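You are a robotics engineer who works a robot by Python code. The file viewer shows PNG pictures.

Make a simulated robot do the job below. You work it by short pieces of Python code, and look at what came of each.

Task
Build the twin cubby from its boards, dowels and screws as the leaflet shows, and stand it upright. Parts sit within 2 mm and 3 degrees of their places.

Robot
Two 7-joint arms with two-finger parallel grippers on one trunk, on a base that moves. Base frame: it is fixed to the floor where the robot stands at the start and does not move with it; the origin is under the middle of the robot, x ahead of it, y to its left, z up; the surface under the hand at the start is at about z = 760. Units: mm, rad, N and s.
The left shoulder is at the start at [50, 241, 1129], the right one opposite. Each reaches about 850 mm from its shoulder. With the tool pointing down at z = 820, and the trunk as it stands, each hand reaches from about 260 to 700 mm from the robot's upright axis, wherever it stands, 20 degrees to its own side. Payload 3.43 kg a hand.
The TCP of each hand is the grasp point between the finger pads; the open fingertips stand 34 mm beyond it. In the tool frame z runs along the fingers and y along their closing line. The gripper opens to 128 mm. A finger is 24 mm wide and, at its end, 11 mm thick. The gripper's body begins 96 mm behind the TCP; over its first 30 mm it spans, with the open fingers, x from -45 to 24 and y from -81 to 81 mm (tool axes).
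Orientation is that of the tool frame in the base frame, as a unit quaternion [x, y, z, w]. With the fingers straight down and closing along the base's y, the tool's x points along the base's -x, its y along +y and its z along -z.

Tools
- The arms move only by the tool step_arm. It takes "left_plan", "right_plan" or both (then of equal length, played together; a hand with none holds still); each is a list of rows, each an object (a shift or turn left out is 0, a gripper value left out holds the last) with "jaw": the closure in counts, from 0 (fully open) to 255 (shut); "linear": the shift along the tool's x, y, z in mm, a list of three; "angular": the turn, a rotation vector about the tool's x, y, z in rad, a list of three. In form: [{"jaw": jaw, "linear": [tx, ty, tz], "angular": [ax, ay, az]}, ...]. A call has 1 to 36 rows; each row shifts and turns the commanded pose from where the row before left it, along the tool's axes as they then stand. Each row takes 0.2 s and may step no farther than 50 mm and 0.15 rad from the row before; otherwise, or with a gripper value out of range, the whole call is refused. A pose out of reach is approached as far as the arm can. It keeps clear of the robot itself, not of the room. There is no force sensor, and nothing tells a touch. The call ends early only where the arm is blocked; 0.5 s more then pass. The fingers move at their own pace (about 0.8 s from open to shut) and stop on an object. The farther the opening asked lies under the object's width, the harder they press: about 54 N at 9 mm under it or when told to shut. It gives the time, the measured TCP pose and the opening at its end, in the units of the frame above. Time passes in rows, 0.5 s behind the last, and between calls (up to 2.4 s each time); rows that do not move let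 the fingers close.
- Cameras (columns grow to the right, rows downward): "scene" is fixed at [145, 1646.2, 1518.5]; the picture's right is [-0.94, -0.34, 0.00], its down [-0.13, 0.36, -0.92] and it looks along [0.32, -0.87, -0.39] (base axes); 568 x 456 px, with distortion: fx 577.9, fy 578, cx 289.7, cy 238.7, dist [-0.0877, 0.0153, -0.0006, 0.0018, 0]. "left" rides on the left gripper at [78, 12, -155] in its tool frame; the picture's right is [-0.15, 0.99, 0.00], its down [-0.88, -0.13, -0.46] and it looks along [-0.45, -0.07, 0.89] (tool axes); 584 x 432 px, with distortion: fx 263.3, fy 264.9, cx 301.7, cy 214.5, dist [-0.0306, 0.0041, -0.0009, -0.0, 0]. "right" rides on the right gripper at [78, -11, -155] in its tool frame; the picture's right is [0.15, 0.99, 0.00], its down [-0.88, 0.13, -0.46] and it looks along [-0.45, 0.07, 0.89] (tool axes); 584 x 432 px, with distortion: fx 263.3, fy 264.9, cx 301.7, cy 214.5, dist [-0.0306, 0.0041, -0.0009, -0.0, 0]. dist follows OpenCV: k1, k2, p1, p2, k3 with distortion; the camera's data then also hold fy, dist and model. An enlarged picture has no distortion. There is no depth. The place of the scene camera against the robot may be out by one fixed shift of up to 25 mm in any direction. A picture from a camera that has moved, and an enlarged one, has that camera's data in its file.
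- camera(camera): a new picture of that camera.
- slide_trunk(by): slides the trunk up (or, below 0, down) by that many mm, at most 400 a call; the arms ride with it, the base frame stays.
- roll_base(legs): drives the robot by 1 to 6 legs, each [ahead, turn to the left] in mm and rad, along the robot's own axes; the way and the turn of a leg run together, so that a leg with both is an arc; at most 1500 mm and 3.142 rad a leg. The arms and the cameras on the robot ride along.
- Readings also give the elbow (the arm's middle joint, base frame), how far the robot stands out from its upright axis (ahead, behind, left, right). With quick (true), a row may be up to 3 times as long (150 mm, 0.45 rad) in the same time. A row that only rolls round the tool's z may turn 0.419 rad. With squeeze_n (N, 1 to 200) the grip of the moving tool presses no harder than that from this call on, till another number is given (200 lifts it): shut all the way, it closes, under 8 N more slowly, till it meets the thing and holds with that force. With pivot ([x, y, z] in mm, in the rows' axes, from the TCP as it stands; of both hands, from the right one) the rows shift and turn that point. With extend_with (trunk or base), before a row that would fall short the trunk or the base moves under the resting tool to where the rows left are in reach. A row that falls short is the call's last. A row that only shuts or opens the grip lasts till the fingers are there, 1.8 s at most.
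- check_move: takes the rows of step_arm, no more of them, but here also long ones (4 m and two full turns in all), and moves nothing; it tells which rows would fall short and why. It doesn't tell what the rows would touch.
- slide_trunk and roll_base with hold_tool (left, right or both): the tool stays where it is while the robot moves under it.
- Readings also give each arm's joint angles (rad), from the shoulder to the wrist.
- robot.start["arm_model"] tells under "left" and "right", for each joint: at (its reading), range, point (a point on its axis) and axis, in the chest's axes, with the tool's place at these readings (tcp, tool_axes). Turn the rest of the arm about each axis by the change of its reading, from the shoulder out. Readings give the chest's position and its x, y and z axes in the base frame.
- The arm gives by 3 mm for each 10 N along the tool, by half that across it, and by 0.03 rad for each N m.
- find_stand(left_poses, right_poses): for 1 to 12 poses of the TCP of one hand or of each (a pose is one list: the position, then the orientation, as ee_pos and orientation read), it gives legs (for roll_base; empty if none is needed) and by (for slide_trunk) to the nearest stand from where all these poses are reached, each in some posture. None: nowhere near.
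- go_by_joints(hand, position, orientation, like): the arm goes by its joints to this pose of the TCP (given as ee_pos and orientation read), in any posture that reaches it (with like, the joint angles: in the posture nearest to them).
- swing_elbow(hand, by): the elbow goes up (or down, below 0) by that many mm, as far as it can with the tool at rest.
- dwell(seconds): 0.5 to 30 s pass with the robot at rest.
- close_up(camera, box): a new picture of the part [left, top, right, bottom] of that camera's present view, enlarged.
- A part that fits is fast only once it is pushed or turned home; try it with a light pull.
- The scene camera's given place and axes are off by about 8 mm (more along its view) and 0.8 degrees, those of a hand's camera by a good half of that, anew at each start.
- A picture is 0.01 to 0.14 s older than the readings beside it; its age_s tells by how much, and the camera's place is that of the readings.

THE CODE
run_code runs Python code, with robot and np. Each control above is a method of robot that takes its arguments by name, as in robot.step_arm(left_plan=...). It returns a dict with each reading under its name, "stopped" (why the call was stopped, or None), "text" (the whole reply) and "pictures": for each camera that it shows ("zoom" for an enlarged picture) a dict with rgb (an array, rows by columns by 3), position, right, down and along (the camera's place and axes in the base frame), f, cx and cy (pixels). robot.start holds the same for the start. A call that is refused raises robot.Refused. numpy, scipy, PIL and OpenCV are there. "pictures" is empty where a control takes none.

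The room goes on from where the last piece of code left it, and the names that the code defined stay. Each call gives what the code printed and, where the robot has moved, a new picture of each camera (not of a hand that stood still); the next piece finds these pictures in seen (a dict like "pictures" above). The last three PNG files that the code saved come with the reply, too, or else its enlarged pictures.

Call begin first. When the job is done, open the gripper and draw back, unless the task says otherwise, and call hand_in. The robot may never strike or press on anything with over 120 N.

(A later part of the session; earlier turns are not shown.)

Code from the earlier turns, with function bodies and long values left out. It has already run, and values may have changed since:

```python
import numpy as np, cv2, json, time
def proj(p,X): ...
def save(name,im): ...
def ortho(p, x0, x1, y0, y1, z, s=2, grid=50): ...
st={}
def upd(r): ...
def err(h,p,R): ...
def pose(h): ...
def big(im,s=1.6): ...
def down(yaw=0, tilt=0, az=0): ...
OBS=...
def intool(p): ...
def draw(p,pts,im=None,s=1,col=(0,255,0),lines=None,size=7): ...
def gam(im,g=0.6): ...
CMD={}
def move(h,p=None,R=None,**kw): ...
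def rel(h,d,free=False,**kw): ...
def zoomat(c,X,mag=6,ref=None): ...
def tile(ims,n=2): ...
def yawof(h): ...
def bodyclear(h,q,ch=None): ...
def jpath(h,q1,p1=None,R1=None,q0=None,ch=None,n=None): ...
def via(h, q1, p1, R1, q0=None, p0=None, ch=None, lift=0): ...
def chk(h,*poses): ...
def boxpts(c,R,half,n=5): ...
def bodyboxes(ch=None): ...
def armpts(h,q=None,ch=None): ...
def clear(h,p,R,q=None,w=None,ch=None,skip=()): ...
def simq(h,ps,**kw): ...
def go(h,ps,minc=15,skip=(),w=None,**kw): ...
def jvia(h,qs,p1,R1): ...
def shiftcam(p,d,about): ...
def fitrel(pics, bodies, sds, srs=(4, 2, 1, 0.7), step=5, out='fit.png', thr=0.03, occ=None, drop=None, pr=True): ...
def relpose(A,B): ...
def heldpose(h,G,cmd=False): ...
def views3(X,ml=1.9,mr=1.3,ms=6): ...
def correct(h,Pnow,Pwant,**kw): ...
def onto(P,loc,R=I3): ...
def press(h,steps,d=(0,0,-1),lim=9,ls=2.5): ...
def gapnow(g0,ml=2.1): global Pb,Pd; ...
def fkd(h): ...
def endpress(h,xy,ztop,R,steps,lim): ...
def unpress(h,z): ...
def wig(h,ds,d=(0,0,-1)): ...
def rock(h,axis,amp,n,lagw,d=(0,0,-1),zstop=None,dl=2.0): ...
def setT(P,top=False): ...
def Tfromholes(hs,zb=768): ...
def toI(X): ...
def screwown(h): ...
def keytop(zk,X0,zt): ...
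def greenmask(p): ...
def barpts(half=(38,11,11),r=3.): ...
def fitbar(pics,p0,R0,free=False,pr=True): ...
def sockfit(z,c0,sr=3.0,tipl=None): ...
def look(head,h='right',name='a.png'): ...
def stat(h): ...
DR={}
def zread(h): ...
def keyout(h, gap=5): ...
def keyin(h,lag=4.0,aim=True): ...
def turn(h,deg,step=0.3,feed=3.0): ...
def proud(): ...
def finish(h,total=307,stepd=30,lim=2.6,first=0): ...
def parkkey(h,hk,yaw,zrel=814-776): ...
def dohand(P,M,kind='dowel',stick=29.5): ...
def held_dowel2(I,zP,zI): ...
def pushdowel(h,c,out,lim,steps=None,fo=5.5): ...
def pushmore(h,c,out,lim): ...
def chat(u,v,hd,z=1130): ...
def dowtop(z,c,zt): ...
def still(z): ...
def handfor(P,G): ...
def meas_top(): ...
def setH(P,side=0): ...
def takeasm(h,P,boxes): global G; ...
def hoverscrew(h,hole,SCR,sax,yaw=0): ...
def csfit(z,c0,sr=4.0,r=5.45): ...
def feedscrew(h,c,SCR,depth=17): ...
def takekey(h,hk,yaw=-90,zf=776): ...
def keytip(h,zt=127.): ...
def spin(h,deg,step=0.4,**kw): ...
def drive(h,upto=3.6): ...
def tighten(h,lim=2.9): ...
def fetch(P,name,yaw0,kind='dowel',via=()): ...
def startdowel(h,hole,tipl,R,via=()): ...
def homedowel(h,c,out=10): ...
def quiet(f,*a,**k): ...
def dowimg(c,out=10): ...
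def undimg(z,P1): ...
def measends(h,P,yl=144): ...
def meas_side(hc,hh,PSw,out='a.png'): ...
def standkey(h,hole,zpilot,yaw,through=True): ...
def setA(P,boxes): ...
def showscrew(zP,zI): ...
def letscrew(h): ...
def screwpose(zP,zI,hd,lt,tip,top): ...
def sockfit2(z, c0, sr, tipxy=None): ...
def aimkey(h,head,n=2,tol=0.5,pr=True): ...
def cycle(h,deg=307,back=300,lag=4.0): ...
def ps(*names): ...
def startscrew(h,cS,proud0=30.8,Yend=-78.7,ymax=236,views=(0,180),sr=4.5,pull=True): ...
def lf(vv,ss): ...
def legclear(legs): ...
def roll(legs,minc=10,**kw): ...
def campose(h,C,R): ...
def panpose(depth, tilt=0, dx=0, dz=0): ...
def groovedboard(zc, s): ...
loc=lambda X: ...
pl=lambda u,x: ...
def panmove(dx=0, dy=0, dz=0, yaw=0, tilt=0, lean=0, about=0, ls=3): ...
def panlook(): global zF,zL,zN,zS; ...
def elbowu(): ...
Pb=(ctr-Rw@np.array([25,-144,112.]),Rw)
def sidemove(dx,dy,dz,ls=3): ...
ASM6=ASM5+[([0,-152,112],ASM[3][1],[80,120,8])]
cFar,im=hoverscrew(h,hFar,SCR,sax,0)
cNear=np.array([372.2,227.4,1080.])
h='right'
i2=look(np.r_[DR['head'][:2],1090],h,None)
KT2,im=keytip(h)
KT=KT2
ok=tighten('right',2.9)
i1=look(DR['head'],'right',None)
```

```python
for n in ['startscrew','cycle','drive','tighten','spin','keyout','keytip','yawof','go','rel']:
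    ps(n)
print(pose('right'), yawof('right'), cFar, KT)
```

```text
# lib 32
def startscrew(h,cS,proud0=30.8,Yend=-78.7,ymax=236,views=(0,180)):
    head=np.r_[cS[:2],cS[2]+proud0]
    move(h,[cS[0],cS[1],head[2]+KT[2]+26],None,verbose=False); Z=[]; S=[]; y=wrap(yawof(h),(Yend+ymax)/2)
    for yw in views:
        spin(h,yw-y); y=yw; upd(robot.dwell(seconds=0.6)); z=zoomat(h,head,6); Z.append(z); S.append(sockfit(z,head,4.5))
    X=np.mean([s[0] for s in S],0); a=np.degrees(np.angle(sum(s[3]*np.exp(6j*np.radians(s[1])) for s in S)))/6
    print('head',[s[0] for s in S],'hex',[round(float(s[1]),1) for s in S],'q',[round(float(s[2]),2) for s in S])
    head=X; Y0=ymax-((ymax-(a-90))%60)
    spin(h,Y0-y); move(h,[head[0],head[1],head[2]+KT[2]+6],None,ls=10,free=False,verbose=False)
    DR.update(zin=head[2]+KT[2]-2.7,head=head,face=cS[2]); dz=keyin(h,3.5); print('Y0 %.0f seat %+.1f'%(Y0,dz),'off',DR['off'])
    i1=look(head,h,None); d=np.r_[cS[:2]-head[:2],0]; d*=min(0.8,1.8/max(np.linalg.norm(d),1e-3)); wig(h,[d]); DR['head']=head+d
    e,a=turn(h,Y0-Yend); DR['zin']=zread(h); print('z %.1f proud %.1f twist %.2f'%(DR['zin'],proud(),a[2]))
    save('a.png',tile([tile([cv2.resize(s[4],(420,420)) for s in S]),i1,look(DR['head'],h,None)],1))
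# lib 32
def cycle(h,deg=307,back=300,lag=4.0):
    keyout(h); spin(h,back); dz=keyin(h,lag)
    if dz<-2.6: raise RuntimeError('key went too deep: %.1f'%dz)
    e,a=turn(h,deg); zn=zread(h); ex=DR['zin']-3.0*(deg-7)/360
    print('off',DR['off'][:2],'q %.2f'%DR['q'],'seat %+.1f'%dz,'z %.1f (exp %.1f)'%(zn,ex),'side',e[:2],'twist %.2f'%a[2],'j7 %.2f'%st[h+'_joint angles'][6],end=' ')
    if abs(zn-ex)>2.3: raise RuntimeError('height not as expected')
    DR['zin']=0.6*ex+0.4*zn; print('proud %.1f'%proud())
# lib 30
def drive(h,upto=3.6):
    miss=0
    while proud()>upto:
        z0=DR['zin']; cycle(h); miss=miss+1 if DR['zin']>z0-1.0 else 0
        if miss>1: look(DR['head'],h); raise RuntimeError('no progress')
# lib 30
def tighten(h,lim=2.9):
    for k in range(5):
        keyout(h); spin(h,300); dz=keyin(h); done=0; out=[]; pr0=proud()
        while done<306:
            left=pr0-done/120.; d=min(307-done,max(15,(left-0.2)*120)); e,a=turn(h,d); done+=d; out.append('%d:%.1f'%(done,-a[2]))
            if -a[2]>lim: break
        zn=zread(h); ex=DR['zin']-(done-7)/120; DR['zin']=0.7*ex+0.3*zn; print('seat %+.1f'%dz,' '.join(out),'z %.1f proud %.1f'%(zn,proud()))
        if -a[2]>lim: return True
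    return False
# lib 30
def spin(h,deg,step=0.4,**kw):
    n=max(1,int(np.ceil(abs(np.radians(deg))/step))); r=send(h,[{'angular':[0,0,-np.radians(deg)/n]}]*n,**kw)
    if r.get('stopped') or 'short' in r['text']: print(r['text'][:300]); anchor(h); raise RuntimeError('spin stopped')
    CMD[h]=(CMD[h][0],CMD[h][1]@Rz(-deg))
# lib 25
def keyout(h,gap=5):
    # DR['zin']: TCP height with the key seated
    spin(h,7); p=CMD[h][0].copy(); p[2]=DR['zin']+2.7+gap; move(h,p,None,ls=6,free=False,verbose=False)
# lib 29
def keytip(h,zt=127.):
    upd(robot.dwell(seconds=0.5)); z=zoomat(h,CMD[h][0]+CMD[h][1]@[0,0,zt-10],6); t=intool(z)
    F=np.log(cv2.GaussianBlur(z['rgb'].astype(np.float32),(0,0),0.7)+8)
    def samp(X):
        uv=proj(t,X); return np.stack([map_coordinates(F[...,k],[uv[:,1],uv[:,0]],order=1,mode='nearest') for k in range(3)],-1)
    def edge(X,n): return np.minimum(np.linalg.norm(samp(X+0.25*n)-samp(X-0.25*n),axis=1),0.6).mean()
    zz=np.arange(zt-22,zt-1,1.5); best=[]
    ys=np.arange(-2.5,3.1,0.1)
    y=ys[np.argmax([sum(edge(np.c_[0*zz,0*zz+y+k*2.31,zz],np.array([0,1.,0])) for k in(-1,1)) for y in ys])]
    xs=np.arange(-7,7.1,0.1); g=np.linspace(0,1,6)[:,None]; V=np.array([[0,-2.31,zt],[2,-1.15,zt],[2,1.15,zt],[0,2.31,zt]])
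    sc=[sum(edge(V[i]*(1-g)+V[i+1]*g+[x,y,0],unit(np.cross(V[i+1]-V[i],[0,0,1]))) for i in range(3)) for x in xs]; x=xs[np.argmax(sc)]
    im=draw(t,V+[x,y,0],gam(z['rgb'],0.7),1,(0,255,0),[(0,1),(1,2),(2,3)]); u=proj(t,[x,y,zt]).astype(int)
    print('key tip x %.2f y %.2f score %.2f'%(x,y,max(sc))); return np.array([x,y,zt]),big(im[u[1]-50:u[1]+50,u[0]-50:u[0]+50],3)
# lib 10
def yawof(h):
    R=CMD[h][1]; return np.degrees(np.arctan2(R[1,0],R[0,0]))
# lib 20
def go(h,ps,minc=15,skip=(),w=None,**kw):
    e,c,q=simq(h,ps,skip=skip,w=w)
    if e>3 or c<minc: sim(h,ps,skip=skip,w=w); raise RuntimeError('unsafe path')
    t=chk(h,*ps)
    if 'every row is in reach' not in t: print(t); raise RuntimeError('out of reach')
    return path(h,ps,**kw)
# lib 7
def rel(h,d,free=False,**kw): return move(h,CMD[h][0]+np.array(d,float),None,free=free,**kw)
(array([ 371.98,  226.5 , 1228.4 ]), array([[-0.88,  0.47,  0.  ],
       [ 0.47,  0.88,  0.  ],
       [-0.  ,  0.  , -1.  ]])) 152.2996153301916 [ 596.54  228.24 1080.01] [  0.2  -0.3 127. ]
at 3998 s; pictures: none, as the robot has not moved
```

```python
ps('keyin'); ps('turn'); ps('proud'); ps('look'); ps('zoomat'); ps('sockfit'); ps('move')
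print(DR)
h='right'
y=yawof(h); rel(h,[0,0,48],free=True); spin(h,0-y)
print(pose(h), st['right_joint angles'])
go(h,[(np.r_[cFar[:2],1268],down(0))],minc=8)
print(pose(h), st['right_joint angles'])
kt,imk=keytip(h)
z=zoomat(h,cFar+[0,0,30.8],6)
save('a.png',tile([cv2.resize(imk,(432,432)),gam(z['rgb'],0.8)]))
```

```text
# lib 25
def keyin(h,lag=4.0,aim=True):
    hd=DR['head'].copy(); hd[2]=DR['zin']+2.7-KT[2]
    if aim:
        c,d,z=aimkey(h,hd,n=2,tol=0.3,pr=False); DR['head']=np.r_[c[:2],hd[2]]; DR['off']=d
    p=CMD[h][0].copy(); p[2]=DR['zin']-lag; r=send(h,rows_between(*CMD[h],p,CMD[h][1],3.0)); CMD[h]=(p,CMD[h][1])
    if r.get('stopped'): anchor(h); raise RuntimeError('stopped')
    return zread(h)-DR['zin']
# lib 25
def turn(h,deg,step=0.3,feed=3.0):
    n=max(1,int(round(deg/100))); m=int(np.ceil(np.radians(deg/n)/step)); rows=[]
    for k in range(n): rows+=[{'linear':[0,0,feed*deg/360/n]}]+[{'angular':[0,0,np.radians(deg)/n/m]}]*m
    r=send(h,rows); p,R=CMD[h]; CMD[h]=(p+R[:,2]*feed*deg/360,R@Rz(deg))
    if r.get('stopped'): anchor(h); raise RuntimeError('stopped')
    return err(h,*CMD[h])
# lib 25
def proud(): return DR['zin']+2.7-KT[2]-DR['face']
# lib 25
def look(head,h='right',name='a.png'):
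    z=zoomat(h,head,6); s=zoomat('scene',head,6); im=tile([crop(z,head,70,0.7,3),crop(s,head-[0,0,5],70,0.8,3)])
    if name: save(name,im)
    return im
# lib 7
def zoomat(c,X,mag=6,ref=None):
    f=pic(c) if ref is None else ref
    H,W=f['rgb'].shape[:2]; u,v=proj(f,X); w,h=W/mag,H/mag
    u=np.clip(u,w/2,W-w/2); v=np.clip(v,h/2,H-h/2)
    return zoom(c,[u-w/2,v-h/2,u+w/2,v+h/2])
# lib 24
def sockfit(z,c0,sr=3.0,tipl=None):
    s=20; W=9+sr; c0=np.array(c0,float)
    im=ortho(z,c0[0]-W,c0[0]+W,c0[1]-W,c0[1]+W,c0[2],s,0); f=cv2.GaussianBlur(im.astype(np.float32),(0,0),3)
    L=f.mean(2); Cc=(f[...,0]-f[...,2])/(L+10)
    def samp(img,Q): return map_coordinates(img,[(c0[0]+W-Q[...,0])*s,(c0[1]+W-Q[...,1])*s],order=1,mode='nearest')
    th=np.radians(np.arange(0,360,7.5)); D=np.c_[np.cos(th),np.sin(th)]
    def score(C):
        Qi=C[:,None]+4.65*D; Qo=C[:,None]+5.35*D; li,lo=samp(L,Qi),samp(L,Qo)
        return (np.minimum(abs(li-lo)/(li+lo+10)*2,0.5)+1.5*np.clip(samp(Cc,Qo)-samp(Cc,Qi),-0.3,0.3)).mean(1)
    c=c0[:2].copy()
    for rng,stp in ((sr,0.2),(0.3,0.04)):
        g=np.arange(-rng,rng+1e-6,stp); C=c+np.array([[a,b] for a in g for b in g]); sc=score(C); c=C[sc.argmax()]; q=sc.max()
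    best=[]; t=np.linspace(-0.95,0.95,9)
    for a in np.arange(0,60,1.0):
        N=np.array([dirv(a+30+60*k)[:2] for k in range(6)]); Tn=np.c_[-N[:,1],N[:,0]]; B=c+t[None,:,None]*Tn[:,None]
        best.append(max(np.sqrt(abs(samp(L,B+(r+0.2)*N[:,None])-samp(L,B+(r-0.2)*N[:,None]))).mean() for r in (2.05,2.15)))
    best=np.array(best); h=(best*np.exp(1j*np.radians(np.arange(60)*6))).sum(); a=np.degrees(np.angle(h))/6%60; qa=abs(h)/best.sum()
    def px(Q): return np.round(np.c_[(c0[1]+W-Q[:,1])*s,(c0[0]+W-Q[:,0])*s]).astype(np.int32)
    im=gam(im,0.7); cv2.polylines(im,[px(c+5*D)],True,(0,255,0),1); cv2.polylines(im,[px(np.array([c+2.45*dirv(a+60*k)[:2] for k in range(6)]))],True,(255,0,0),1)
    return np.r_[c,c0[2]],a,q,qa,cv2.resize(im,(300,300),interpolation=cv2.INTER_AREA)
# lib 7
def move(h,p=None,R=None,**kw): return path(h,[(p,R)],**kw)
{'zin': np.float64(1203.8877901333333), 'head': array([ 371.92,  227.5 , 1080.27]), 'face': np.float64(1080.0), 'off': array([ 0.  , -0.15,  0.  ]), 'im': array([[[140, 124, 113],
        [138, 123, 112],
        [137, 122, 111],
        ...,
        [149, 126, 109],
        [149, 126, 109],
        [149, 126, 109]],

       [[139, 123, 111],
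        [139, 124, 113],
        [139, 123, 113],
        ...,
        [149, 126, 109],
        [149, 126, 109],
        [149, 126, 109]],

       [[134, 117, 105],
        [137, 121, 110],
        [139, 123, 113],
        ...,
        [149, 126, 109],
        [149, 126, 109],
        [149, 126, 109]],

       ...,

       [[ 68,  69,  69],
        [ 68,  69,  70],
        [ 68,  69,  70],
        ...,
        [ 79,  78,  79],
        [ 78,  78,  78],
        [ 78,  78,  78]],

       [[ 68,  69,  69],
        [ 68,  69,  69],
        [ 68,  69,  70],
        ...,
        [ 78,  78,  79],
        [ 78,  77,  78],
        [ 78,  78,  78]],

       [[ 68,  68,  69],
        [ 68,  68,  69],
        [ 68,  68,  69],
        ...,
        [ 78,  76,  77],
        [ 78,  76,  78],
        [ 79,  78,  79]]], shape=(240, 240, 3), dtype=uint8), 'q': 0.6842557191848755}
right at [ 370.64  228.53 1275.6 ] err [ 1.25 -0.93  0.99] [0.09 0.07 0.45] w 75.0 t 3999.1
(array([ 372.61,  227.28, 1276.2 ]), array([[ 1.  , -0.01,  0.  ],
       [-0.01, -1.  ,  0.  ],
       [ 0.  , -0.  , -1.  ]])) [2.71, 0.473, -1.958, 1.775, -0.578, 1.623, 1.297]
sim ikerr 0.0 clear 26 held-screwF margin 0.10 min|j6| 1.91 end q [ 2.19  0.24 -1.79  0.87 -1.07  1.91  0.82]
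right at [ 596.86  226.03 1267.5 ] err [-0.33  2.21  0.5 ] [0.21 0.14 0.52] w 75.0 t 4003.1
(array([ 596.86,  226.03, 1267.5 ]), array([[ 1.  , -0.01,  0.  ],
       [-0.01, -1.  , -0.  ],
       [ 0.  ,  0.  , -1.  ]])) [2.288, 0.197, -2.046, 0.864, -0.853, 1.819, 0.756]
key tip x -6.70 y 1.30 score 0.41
at 4004 s; pictures: scene, right, left, a.png
```

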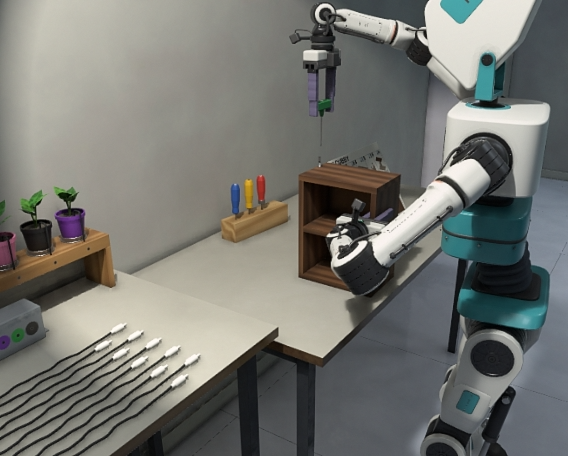

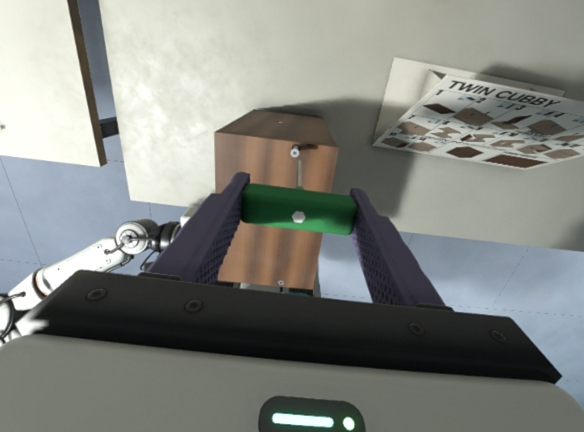

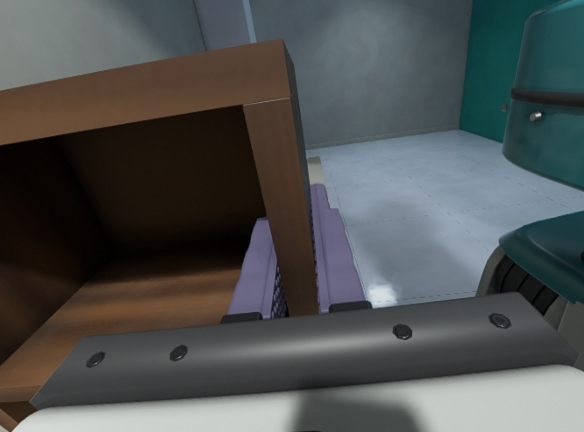

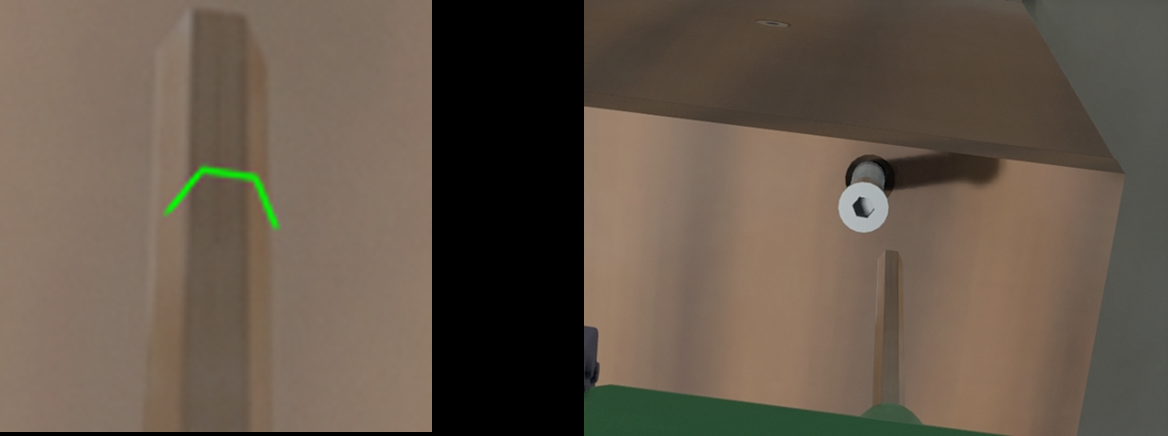

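```python
h='right'
upd(robot.dwell(seconds=0.5)); z=zoomat(h,CMD[h][0]+CMD[h][1]@[0,0,117],6); t=intool(z)
V=np.array([[0,-2.31,127],[2,-1.15,127],[2,1.15,127],[0,2.31,127]])
im=draw(t,V+[KT[0],KT[1],0],gam(z['rgb'],0.7),1,(0,255,0),[(0,1),(1,2),(2,3)]); u=proj(t,KT).astype(int)
save('a.png',tile([big(im[u[1]-50:u[1]+50,u[0]-50:u[0]+50],4),big(gam(z['rgb'],0.7)[u[1]-50:u[1]+50,u[0]-50:u[0]+50],4)]))
ps('aimkey')
print(pose(h),CMD[h][0])
for Y in (180,211,90,0,-97):
    print(Y, simq(h,[(np.r_[cFar[:2],1240],down(yy)) for yy in np.linspace(0,Y,6)[1:]] if Y else [(np.r_[cFar[:2],1240],down(0))],skip=('screwF',)))
```

```text
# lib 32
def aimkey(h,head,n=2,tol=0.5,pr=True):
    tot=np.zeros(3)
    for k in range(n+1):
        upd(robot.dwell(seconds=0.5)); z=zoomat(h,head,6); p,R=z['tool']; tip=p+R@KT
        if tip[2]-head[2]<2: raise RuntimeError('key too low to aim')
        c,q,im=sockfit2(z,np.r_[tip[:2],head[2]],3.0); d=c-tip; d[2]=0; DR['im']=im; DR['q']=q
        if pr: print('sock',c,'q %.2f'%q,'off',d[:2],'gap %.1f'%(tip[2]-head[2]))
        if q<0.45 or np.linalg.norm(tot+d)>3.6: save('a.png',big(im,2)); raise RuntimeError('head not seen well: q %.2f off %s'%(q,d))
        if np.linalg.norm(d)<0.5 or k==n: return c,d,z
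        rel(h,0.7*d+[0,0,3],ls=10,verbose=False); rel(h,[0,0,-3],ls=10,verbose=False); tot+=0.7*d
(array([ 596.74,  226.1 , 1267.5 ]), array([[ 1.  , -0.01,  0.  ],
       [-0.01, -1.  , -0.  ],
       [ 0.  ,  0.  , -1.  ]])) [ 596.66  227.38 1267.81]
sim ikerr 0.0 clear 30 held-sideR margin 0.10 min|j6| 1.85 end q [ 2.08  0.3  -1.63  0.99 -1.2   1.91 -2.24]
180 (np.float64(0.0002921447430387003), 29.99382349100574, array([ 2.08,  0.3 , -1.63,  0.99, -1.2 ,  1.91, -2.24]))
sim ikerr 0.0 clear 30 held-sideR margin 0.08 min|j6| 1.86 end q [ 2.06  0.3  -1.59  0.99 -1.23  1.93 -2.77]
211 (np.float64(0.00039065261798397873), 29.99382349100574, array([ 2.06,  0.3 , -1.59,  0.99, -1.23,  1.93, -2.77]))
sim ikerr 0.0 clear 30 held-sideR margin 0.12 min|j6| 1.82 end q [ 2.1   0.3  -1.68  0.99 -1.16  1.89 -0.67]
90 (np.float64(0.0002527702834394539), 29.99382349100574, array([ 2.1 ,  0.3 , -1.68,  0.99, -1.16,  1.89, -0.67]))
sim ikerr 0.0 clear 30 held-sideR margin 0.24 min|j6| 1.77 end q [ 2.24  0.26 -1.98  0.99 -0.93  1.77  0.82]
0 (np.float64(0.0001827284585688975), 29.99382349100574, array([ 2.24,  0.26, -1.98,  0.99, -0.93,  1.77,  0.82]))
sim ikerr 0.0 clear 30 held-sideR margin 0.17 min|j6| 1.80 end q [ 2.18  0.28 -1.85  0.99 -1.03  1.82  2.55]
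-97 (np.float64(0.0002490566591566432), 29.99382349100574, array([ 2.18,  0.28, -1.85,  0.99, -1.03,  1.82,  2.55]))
at 4005 s; pictures: scene, left, a.png
```

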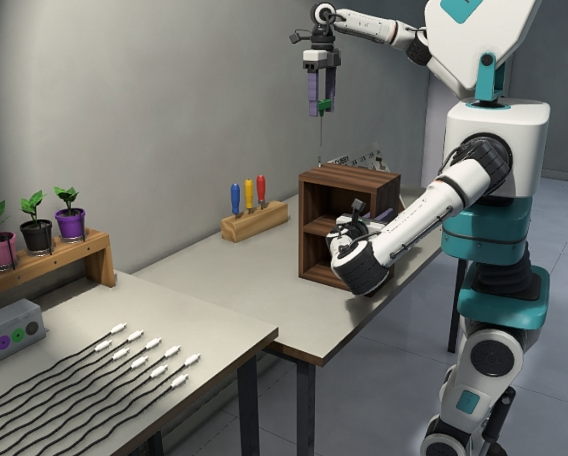

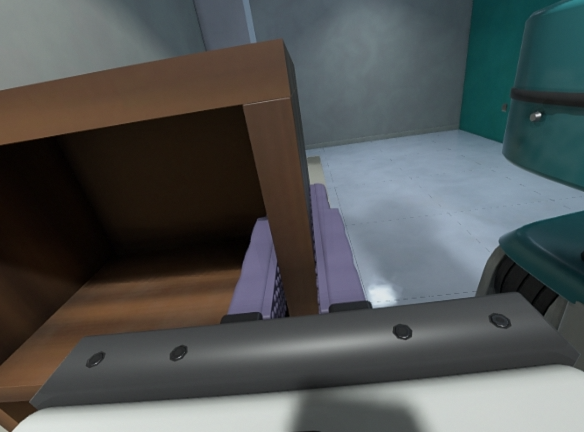

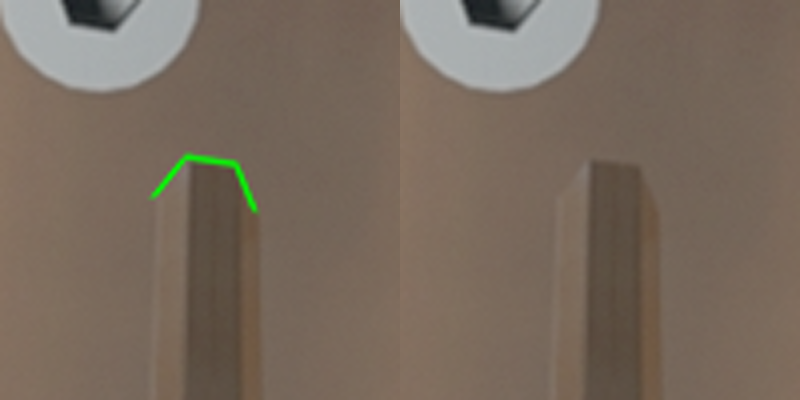

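```python
import inspect
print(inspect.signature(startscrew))
KT=np.array([0.1,-0.15,127.])
h='right'; head=np.r_[cFar[:2],cFar[2]+30.8]
S=[];y=yawof(h)
for yw in (0,90,180):
    spin(h,yw-y); y=yw; upd(robot.dwell(seconds=0.6)); z=zoomat(h,head,6); s=sockfit(z,head,7.0); S.append(s); print(yw,s[0],round(float(s[1]),1),round(float(s[2]),2),round(float(s[3]),2),z['tool'][0])
save('a.png',tile([s[4] for s in S]))
```

```text
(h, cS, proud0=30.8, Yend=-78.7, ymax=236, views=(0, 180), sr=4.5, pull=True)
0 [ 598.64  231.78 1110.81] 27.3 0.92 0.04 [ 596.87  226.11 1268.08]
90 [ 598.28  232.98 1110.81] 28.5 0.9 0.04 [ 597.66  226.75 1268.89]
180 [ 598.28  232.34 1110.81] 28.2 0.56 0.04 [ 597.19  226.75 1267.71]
at 4010 s; pictures: scene, right, a.png
```

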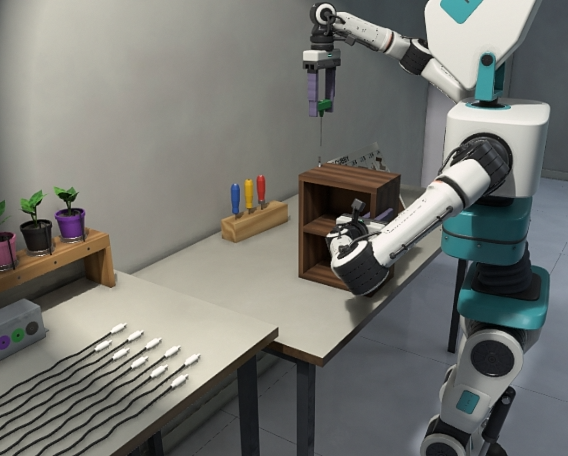

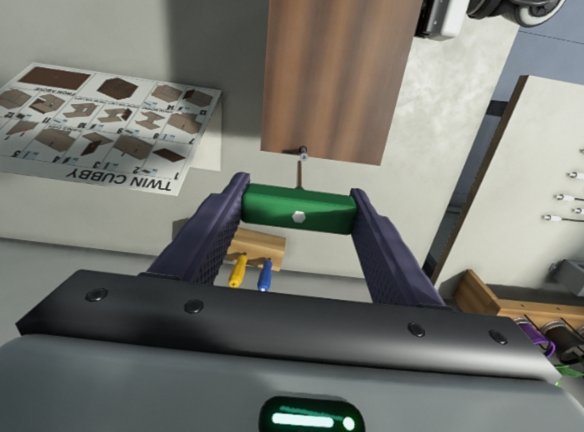

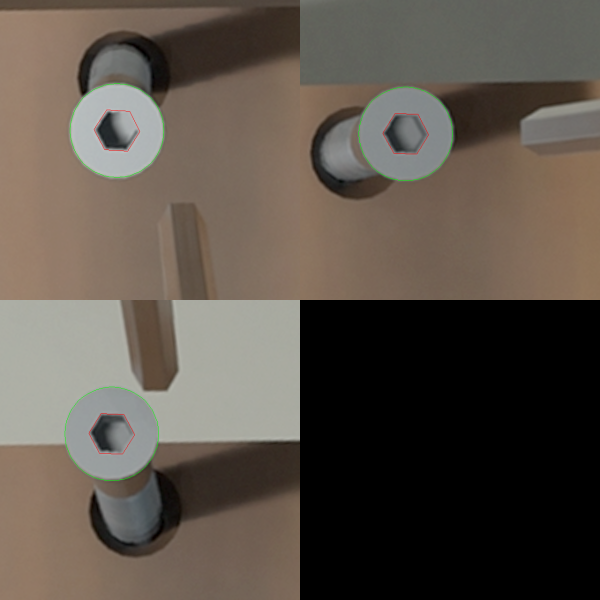

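```python
ps('fit_circle')
ims=[]
for yw in (180,90):
    spin(h,yw-y); y=yw; upd(robot.dwell(seconds=0.6)); z=zoomat(h,head-[0,0,15],6)
    im=gam(ortho(z,582,612,215,245,1080,14,0),0.7)
    for c,col in ((cFar,(255,0,0)),(np.array([598.4,232.4]),(0,255,0))):
        cv2.circle(im,(int((245-c[1])*14),int((612-c[0])*14)),int(5.3*14),col,1)
    ims.append(im)
save('a.png',tile(ims))
```

```text
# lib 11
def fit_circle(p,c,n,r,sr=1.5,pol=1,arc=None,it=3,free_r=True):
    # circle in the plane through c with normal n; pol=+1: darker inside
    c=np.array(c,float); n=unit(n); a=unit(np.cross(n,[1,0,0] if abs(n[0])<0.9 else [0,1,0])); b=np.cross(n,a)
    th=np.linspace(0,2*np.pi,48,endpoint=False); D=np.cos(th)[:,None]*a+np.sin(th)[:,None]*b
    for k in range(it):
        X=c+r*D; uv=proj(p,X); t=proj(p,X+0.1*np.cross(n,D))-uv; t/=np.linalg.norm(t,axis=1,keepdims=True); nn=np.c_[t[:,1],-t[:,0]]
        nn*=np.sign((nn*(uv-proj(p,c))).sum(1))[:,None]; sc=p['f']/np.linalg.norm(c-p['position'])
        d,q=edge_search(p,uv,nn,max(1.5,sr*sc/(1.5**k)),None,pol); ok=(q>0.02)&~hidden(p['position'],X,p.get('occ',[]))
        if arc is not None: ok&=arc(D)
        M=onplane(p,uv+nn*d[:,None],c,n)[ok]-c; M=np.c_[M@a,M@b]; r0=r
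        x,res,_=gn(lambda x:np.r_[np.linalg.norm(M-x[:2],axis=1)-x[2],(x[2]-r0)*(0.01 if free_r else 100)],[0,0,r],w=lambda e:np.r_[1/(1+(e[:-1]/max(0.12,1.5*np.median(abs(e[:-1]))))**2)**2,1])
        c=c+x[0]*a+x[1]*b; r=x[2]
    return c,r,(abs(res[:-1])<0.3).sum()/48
at 4014 s; pictures: scene, right, a.png
```

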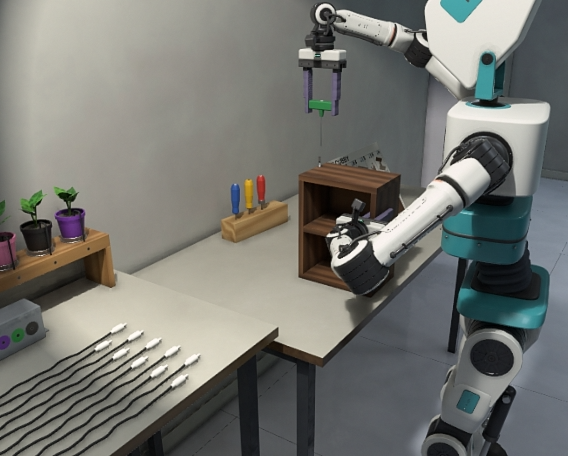

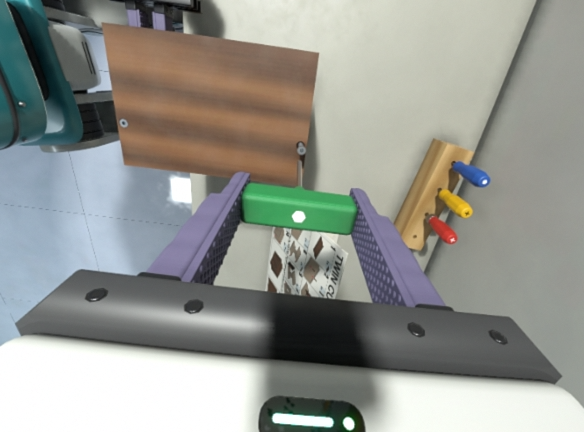

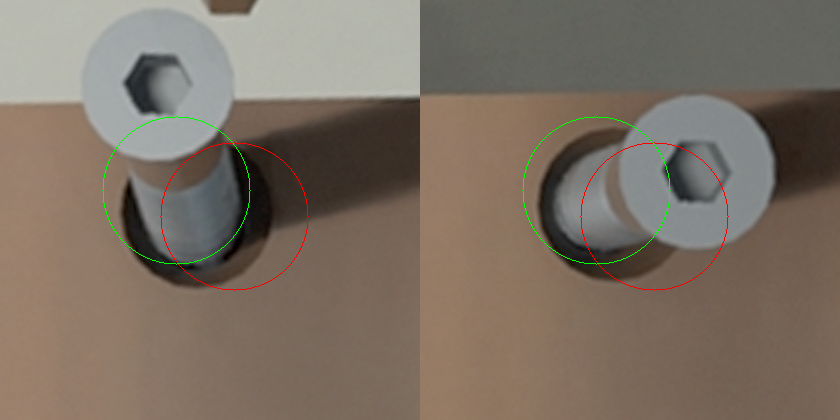

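```python
cFar=np.array([597.1,231.1,1080.0])
startscrew('right',cFar,30.8,Yend=-97,ymax=211,views=(90,180),sr=3.5)
```

```text
head [array([ 598.  ,  232.65, 1110.8 ]), array([ 598.7,  232.9, 1110.8])] hex [28.3, 28.0] q [0.81, 0.84]
Y0 178 seat +0.8 off [0.05 0.35 0.  ]
cmd [ 596.93  232.59 1231.6 ] at [ 598.51  232.12 1234.1 ] lag 2.5 side [-1.58  0.47  0.  ] ang [-0.02  0.08  0.29]
z 1232.4 proud 28.1 twist -0.11
at 4032 s; pictures: scene, right, left, a.png
```

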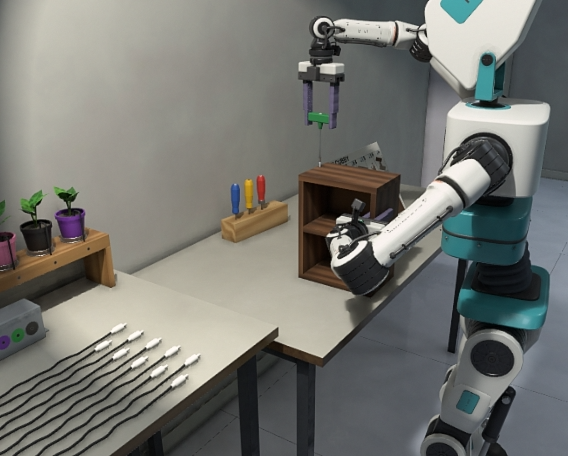

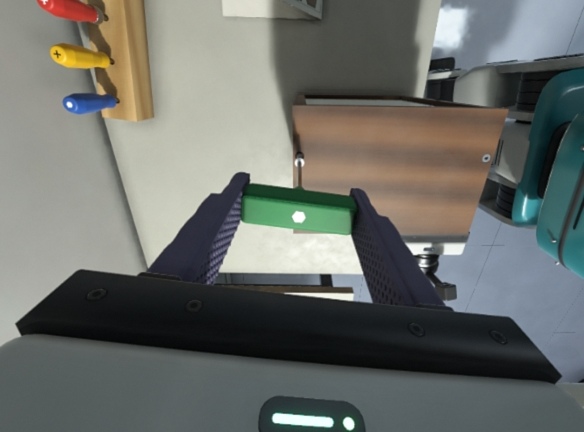

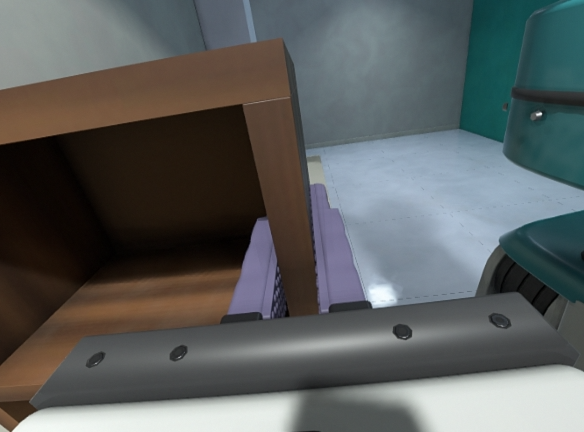

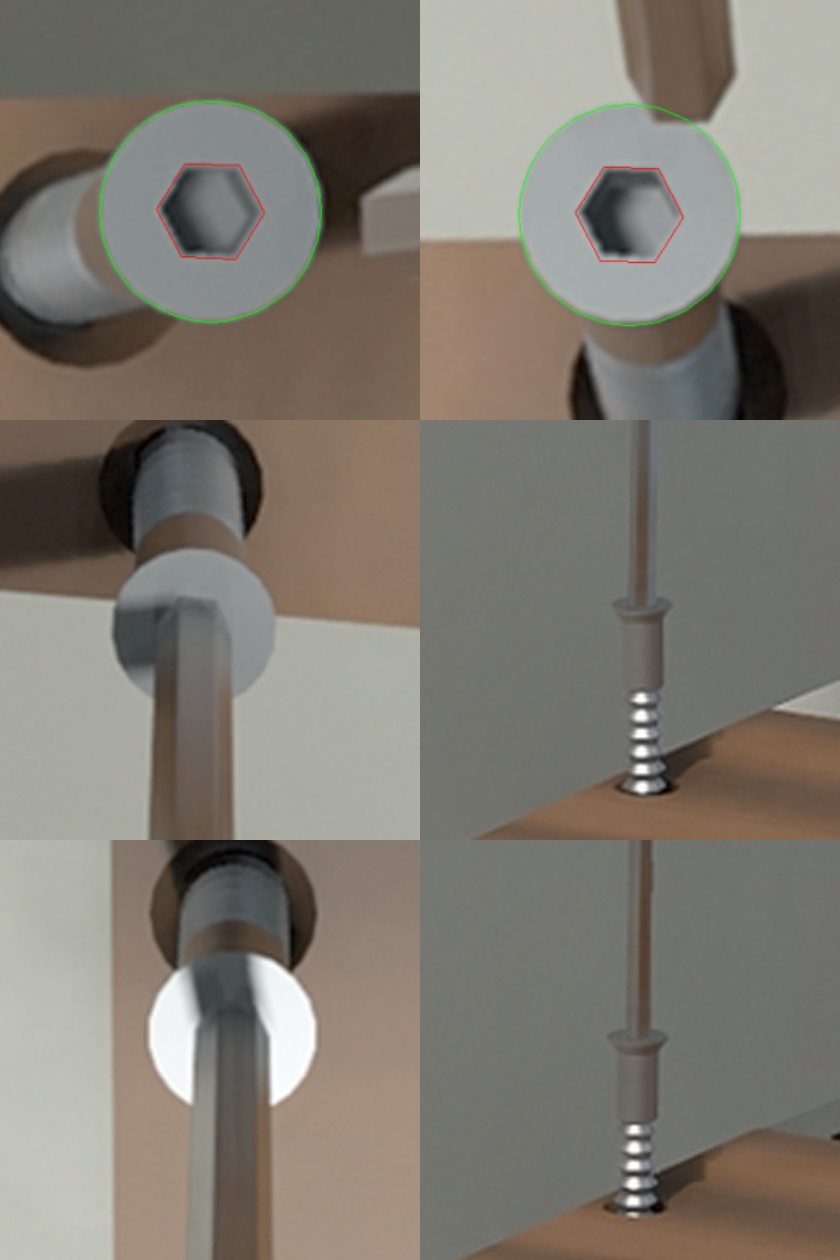

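```python
h='right'
cycle(h); cycle(h); look(DR['head'],h)
```

```text
off [0.6 0.1] q 0.62 seat -0.2 z 1229.9 (exp 1229.9) side [-0.39  0.07] twist -0.27 j7 2.44 proud 25.6
off [-0.05 -0.15] q 0.60 seat +1.4 z 1227.4 (exp 1227.4) side [1.06 1.26] twist -0.36 j7 2.44 proud 23.1
at 4060 s; pictures: scene, right, left, a.png
```

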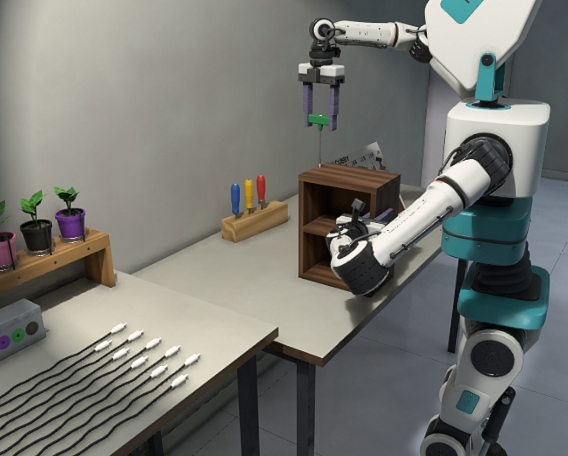

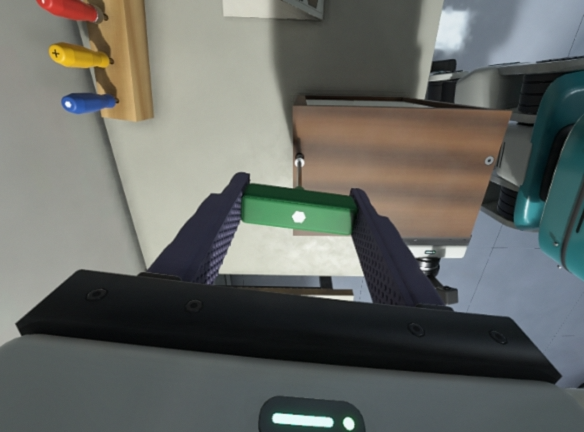

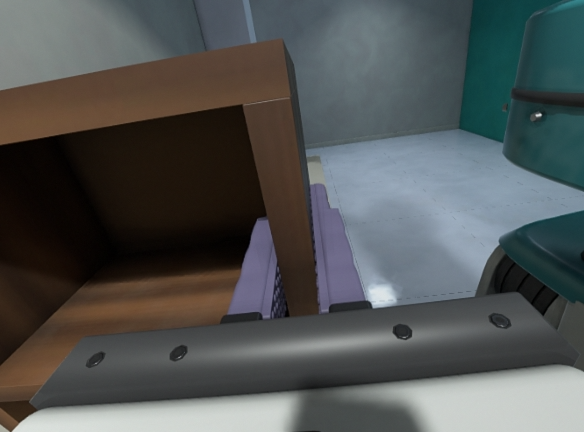

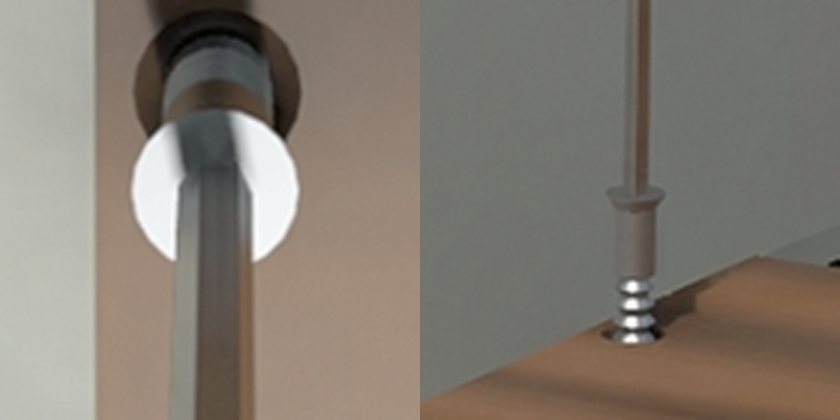

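```python
drive(h); look(DR['head'],h)
```

```text
off [ 0.05 -0.45] q 0.57 seat +0.0 z 1226.0 (exp 1224.9) side [-0.13  1.48] twist -0.43 j7 2.44 proud 21.0
off [-0.1   0.45] q 0.76 seat -0.7 z 1223.4 (exp 1222.8) side [0.26 1.57] twist -0.68 j7 2.45 proud 18.8
off [-0.4   0.05] q 0.72 seat -1.5 z 1220.5 (exp 1220.6) side [0.96 1.55] twist -0.52 j7 2.44 proud 16.2
off [0.6 0.4] q 0.78 seat +0.1 z 1218.1 (exp 1218.0) side [-1.01  1.64] twist -0.78 j7 2.44 proud 13.8
off [0.05 0.35] q 0.79 seat +0.2 z 1215.5 (exp 1215.6) side [-0.59  0.4 ] twist -0.94 j7 2.44 proud 11.2
off [ 0.1  -0.15] q 0.68 seat -0.2 z 1213.3 (exp 1213.0) side [-0.69  0.79] twist -0.94 j7 2.45 proud 8.8
off [0.1 0.2] q 0.80 seat -1.2 z 1210.5 (exp 1210.6) side [0.02 1.28] twist -1.10 j7 2.45 proud 6.3
off [-0.05 -0.05] q 0.76 seat -0.6 z 1207.5 (exp 1208.1) side [-0.2   1.74] twist -1.35 j7 2.45 proud 3.6
at 4162 s; pictures: scene, right, left, a.png
```

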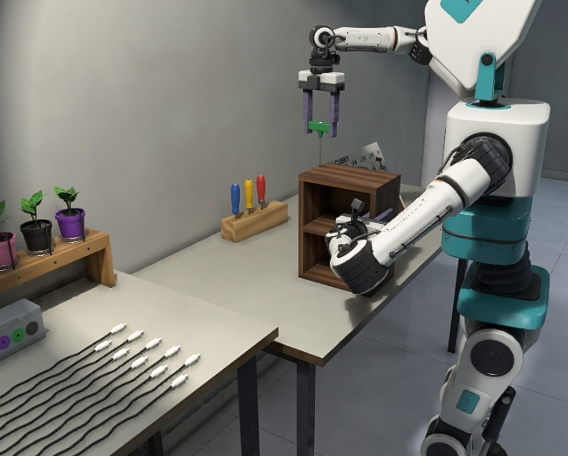

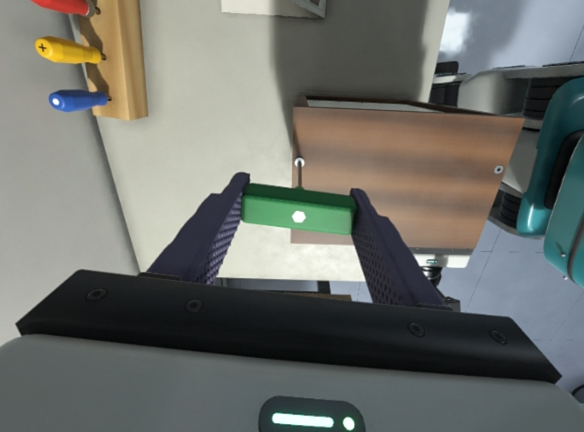

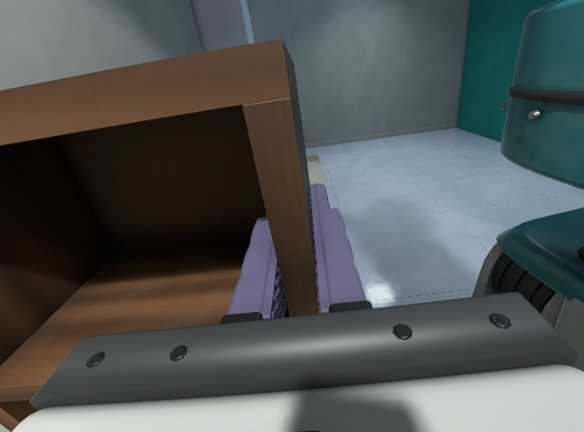

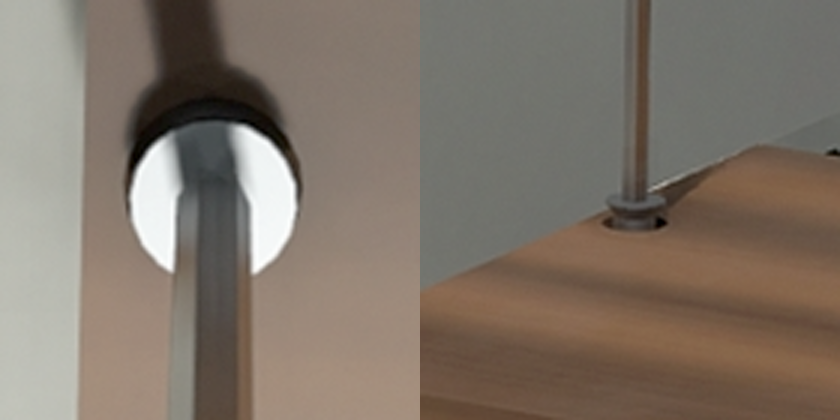

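```python
ok=tighten(h,2.8); print(ok)
spin(h,7); keyout(h,gap=22); upd(robot.dwell(seconds=0.5)); look(cFar,h)
```

```text
seat +0.0 307:1.3 z 1205.9 proud 1.2
seat -0.5 121:1.5 136:1.5 151:1.4 166:1.2 181:1.5 196:2.8 z 1205.1 proud -0.0
True
at 4191 s; pictures: scene, right, left, a.png
```

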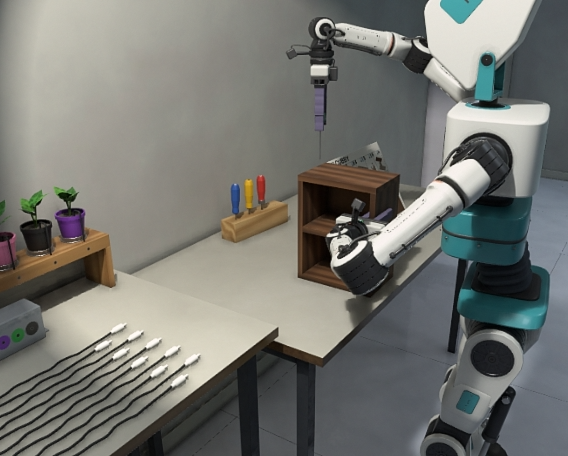

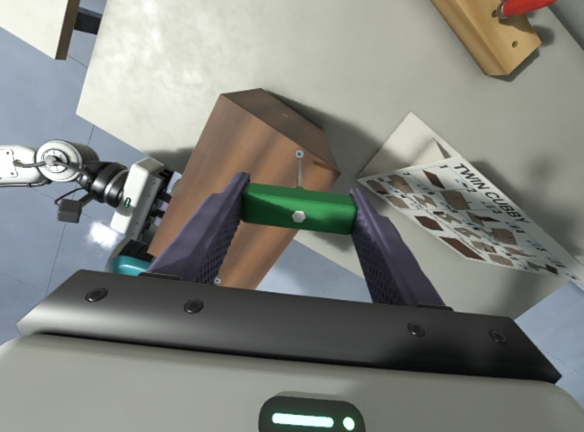

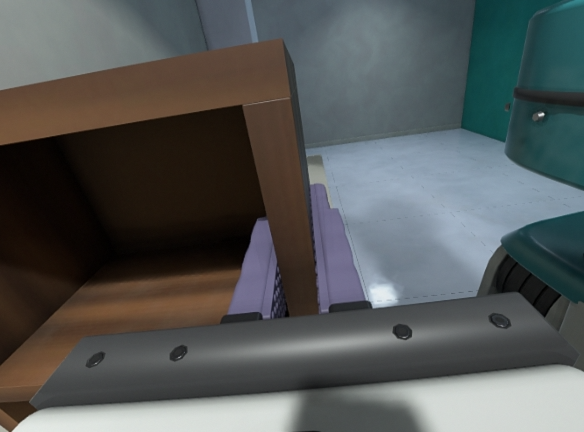

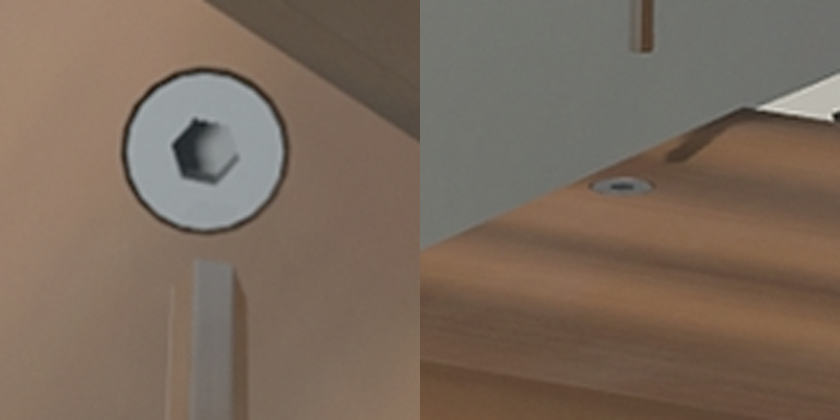

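```python
head=np.r_[cFar[:2],1080.1]
z=zoomat(h,head,6); s=sockfit(z,head,3.0); a=s[1]; y=yawof(h); print(s[0],a,s[2],s[3],y)
Y0=y+((a-90-y+30)%60-30); print(Y0)
spin(h,Y0-y); p=CMD[h][0].copy(); p[2]=DR['zin']+2.7+5; move(h,p,None,ls=6,free=False,verbose=False)
dz=keyin(h); print('seat',dz)
if dz<1.9:
    tot=0
    for k in range(5):
        e,an=turn(h,6); tot+=6; print(tot,round(-an[2],2))
        if -an[2]>3.25: break
    look(cFar,h)
```

```text
[ 599.96  233.64 1080.1 ] 51.7389944821354 0.95 0.03507570519892421 27.084929457666576
21.738994482135396
seat -0.38333333333321207
6 1.43
12 3.41
at 4199 s; pictures: scene, right, left, a.png
```

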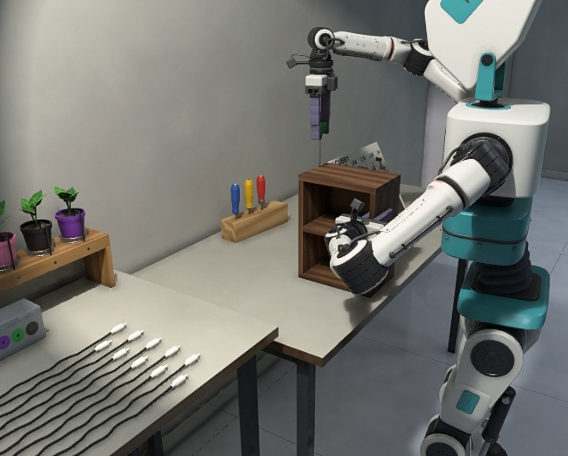

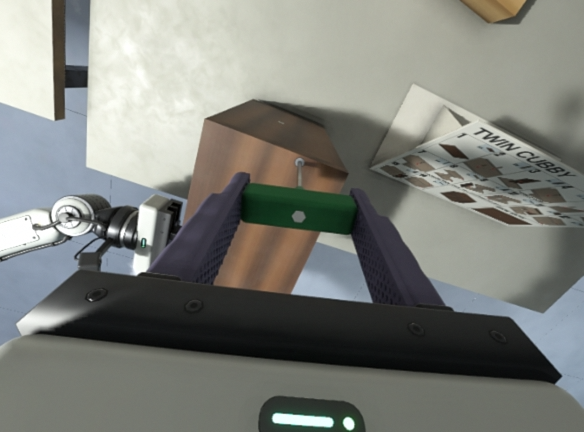

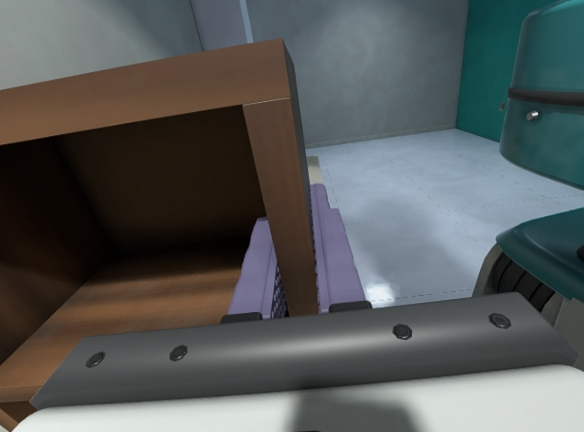

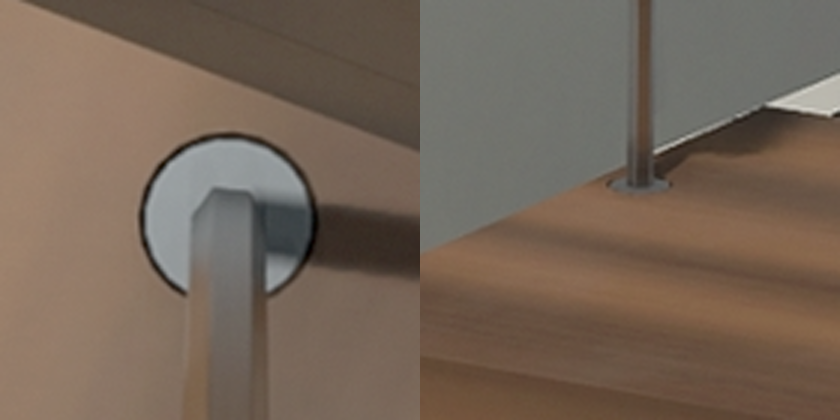

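```python
spin(h,7); keyout(h,gap=22); rel(h,[0,0,30],free=True)
for k in ('screwF','screwN'): OBS.pop(k,None)
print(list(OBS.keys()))
import glob; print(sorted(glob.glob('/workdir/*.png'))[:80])
for n in ['takeasm','heldpose','setA','H','simq','sim','handfor','onto','relpose','fitrel','rectify']: ps(n)
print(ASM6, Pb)
```

```text
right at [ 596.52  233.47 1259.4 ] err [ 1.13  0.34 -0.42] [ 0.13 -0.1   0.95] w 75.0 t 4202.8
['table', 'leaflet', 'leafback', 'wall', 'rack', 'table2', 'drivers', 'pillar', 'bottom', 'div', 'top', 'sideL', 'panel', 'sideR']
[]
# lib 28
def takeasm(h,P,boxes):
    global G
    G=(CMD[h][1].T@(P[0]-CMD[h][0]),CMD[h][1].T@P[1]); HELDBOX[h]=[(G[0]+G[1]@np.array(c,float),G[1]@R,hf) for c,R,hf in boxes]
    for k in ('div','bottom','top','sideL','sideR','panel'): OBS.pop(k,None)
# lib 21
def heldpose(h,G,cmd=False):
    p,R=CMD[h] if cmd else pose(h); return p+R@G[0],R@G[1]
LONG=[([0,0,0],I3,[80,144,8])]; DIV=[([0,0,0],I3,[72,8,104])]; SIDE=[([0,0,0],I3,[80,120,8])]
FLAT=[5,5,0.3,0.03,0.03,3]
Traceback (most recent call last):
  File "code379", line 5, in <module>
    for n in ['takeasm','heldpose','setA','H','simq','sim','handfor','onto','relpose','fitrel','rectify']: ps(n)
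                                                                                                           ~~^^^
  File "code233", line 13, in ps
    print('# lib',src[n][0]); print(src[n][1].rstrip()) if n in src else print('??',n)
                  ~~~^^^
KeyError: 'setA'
at 4203 s; pictures: scene, right, left
```

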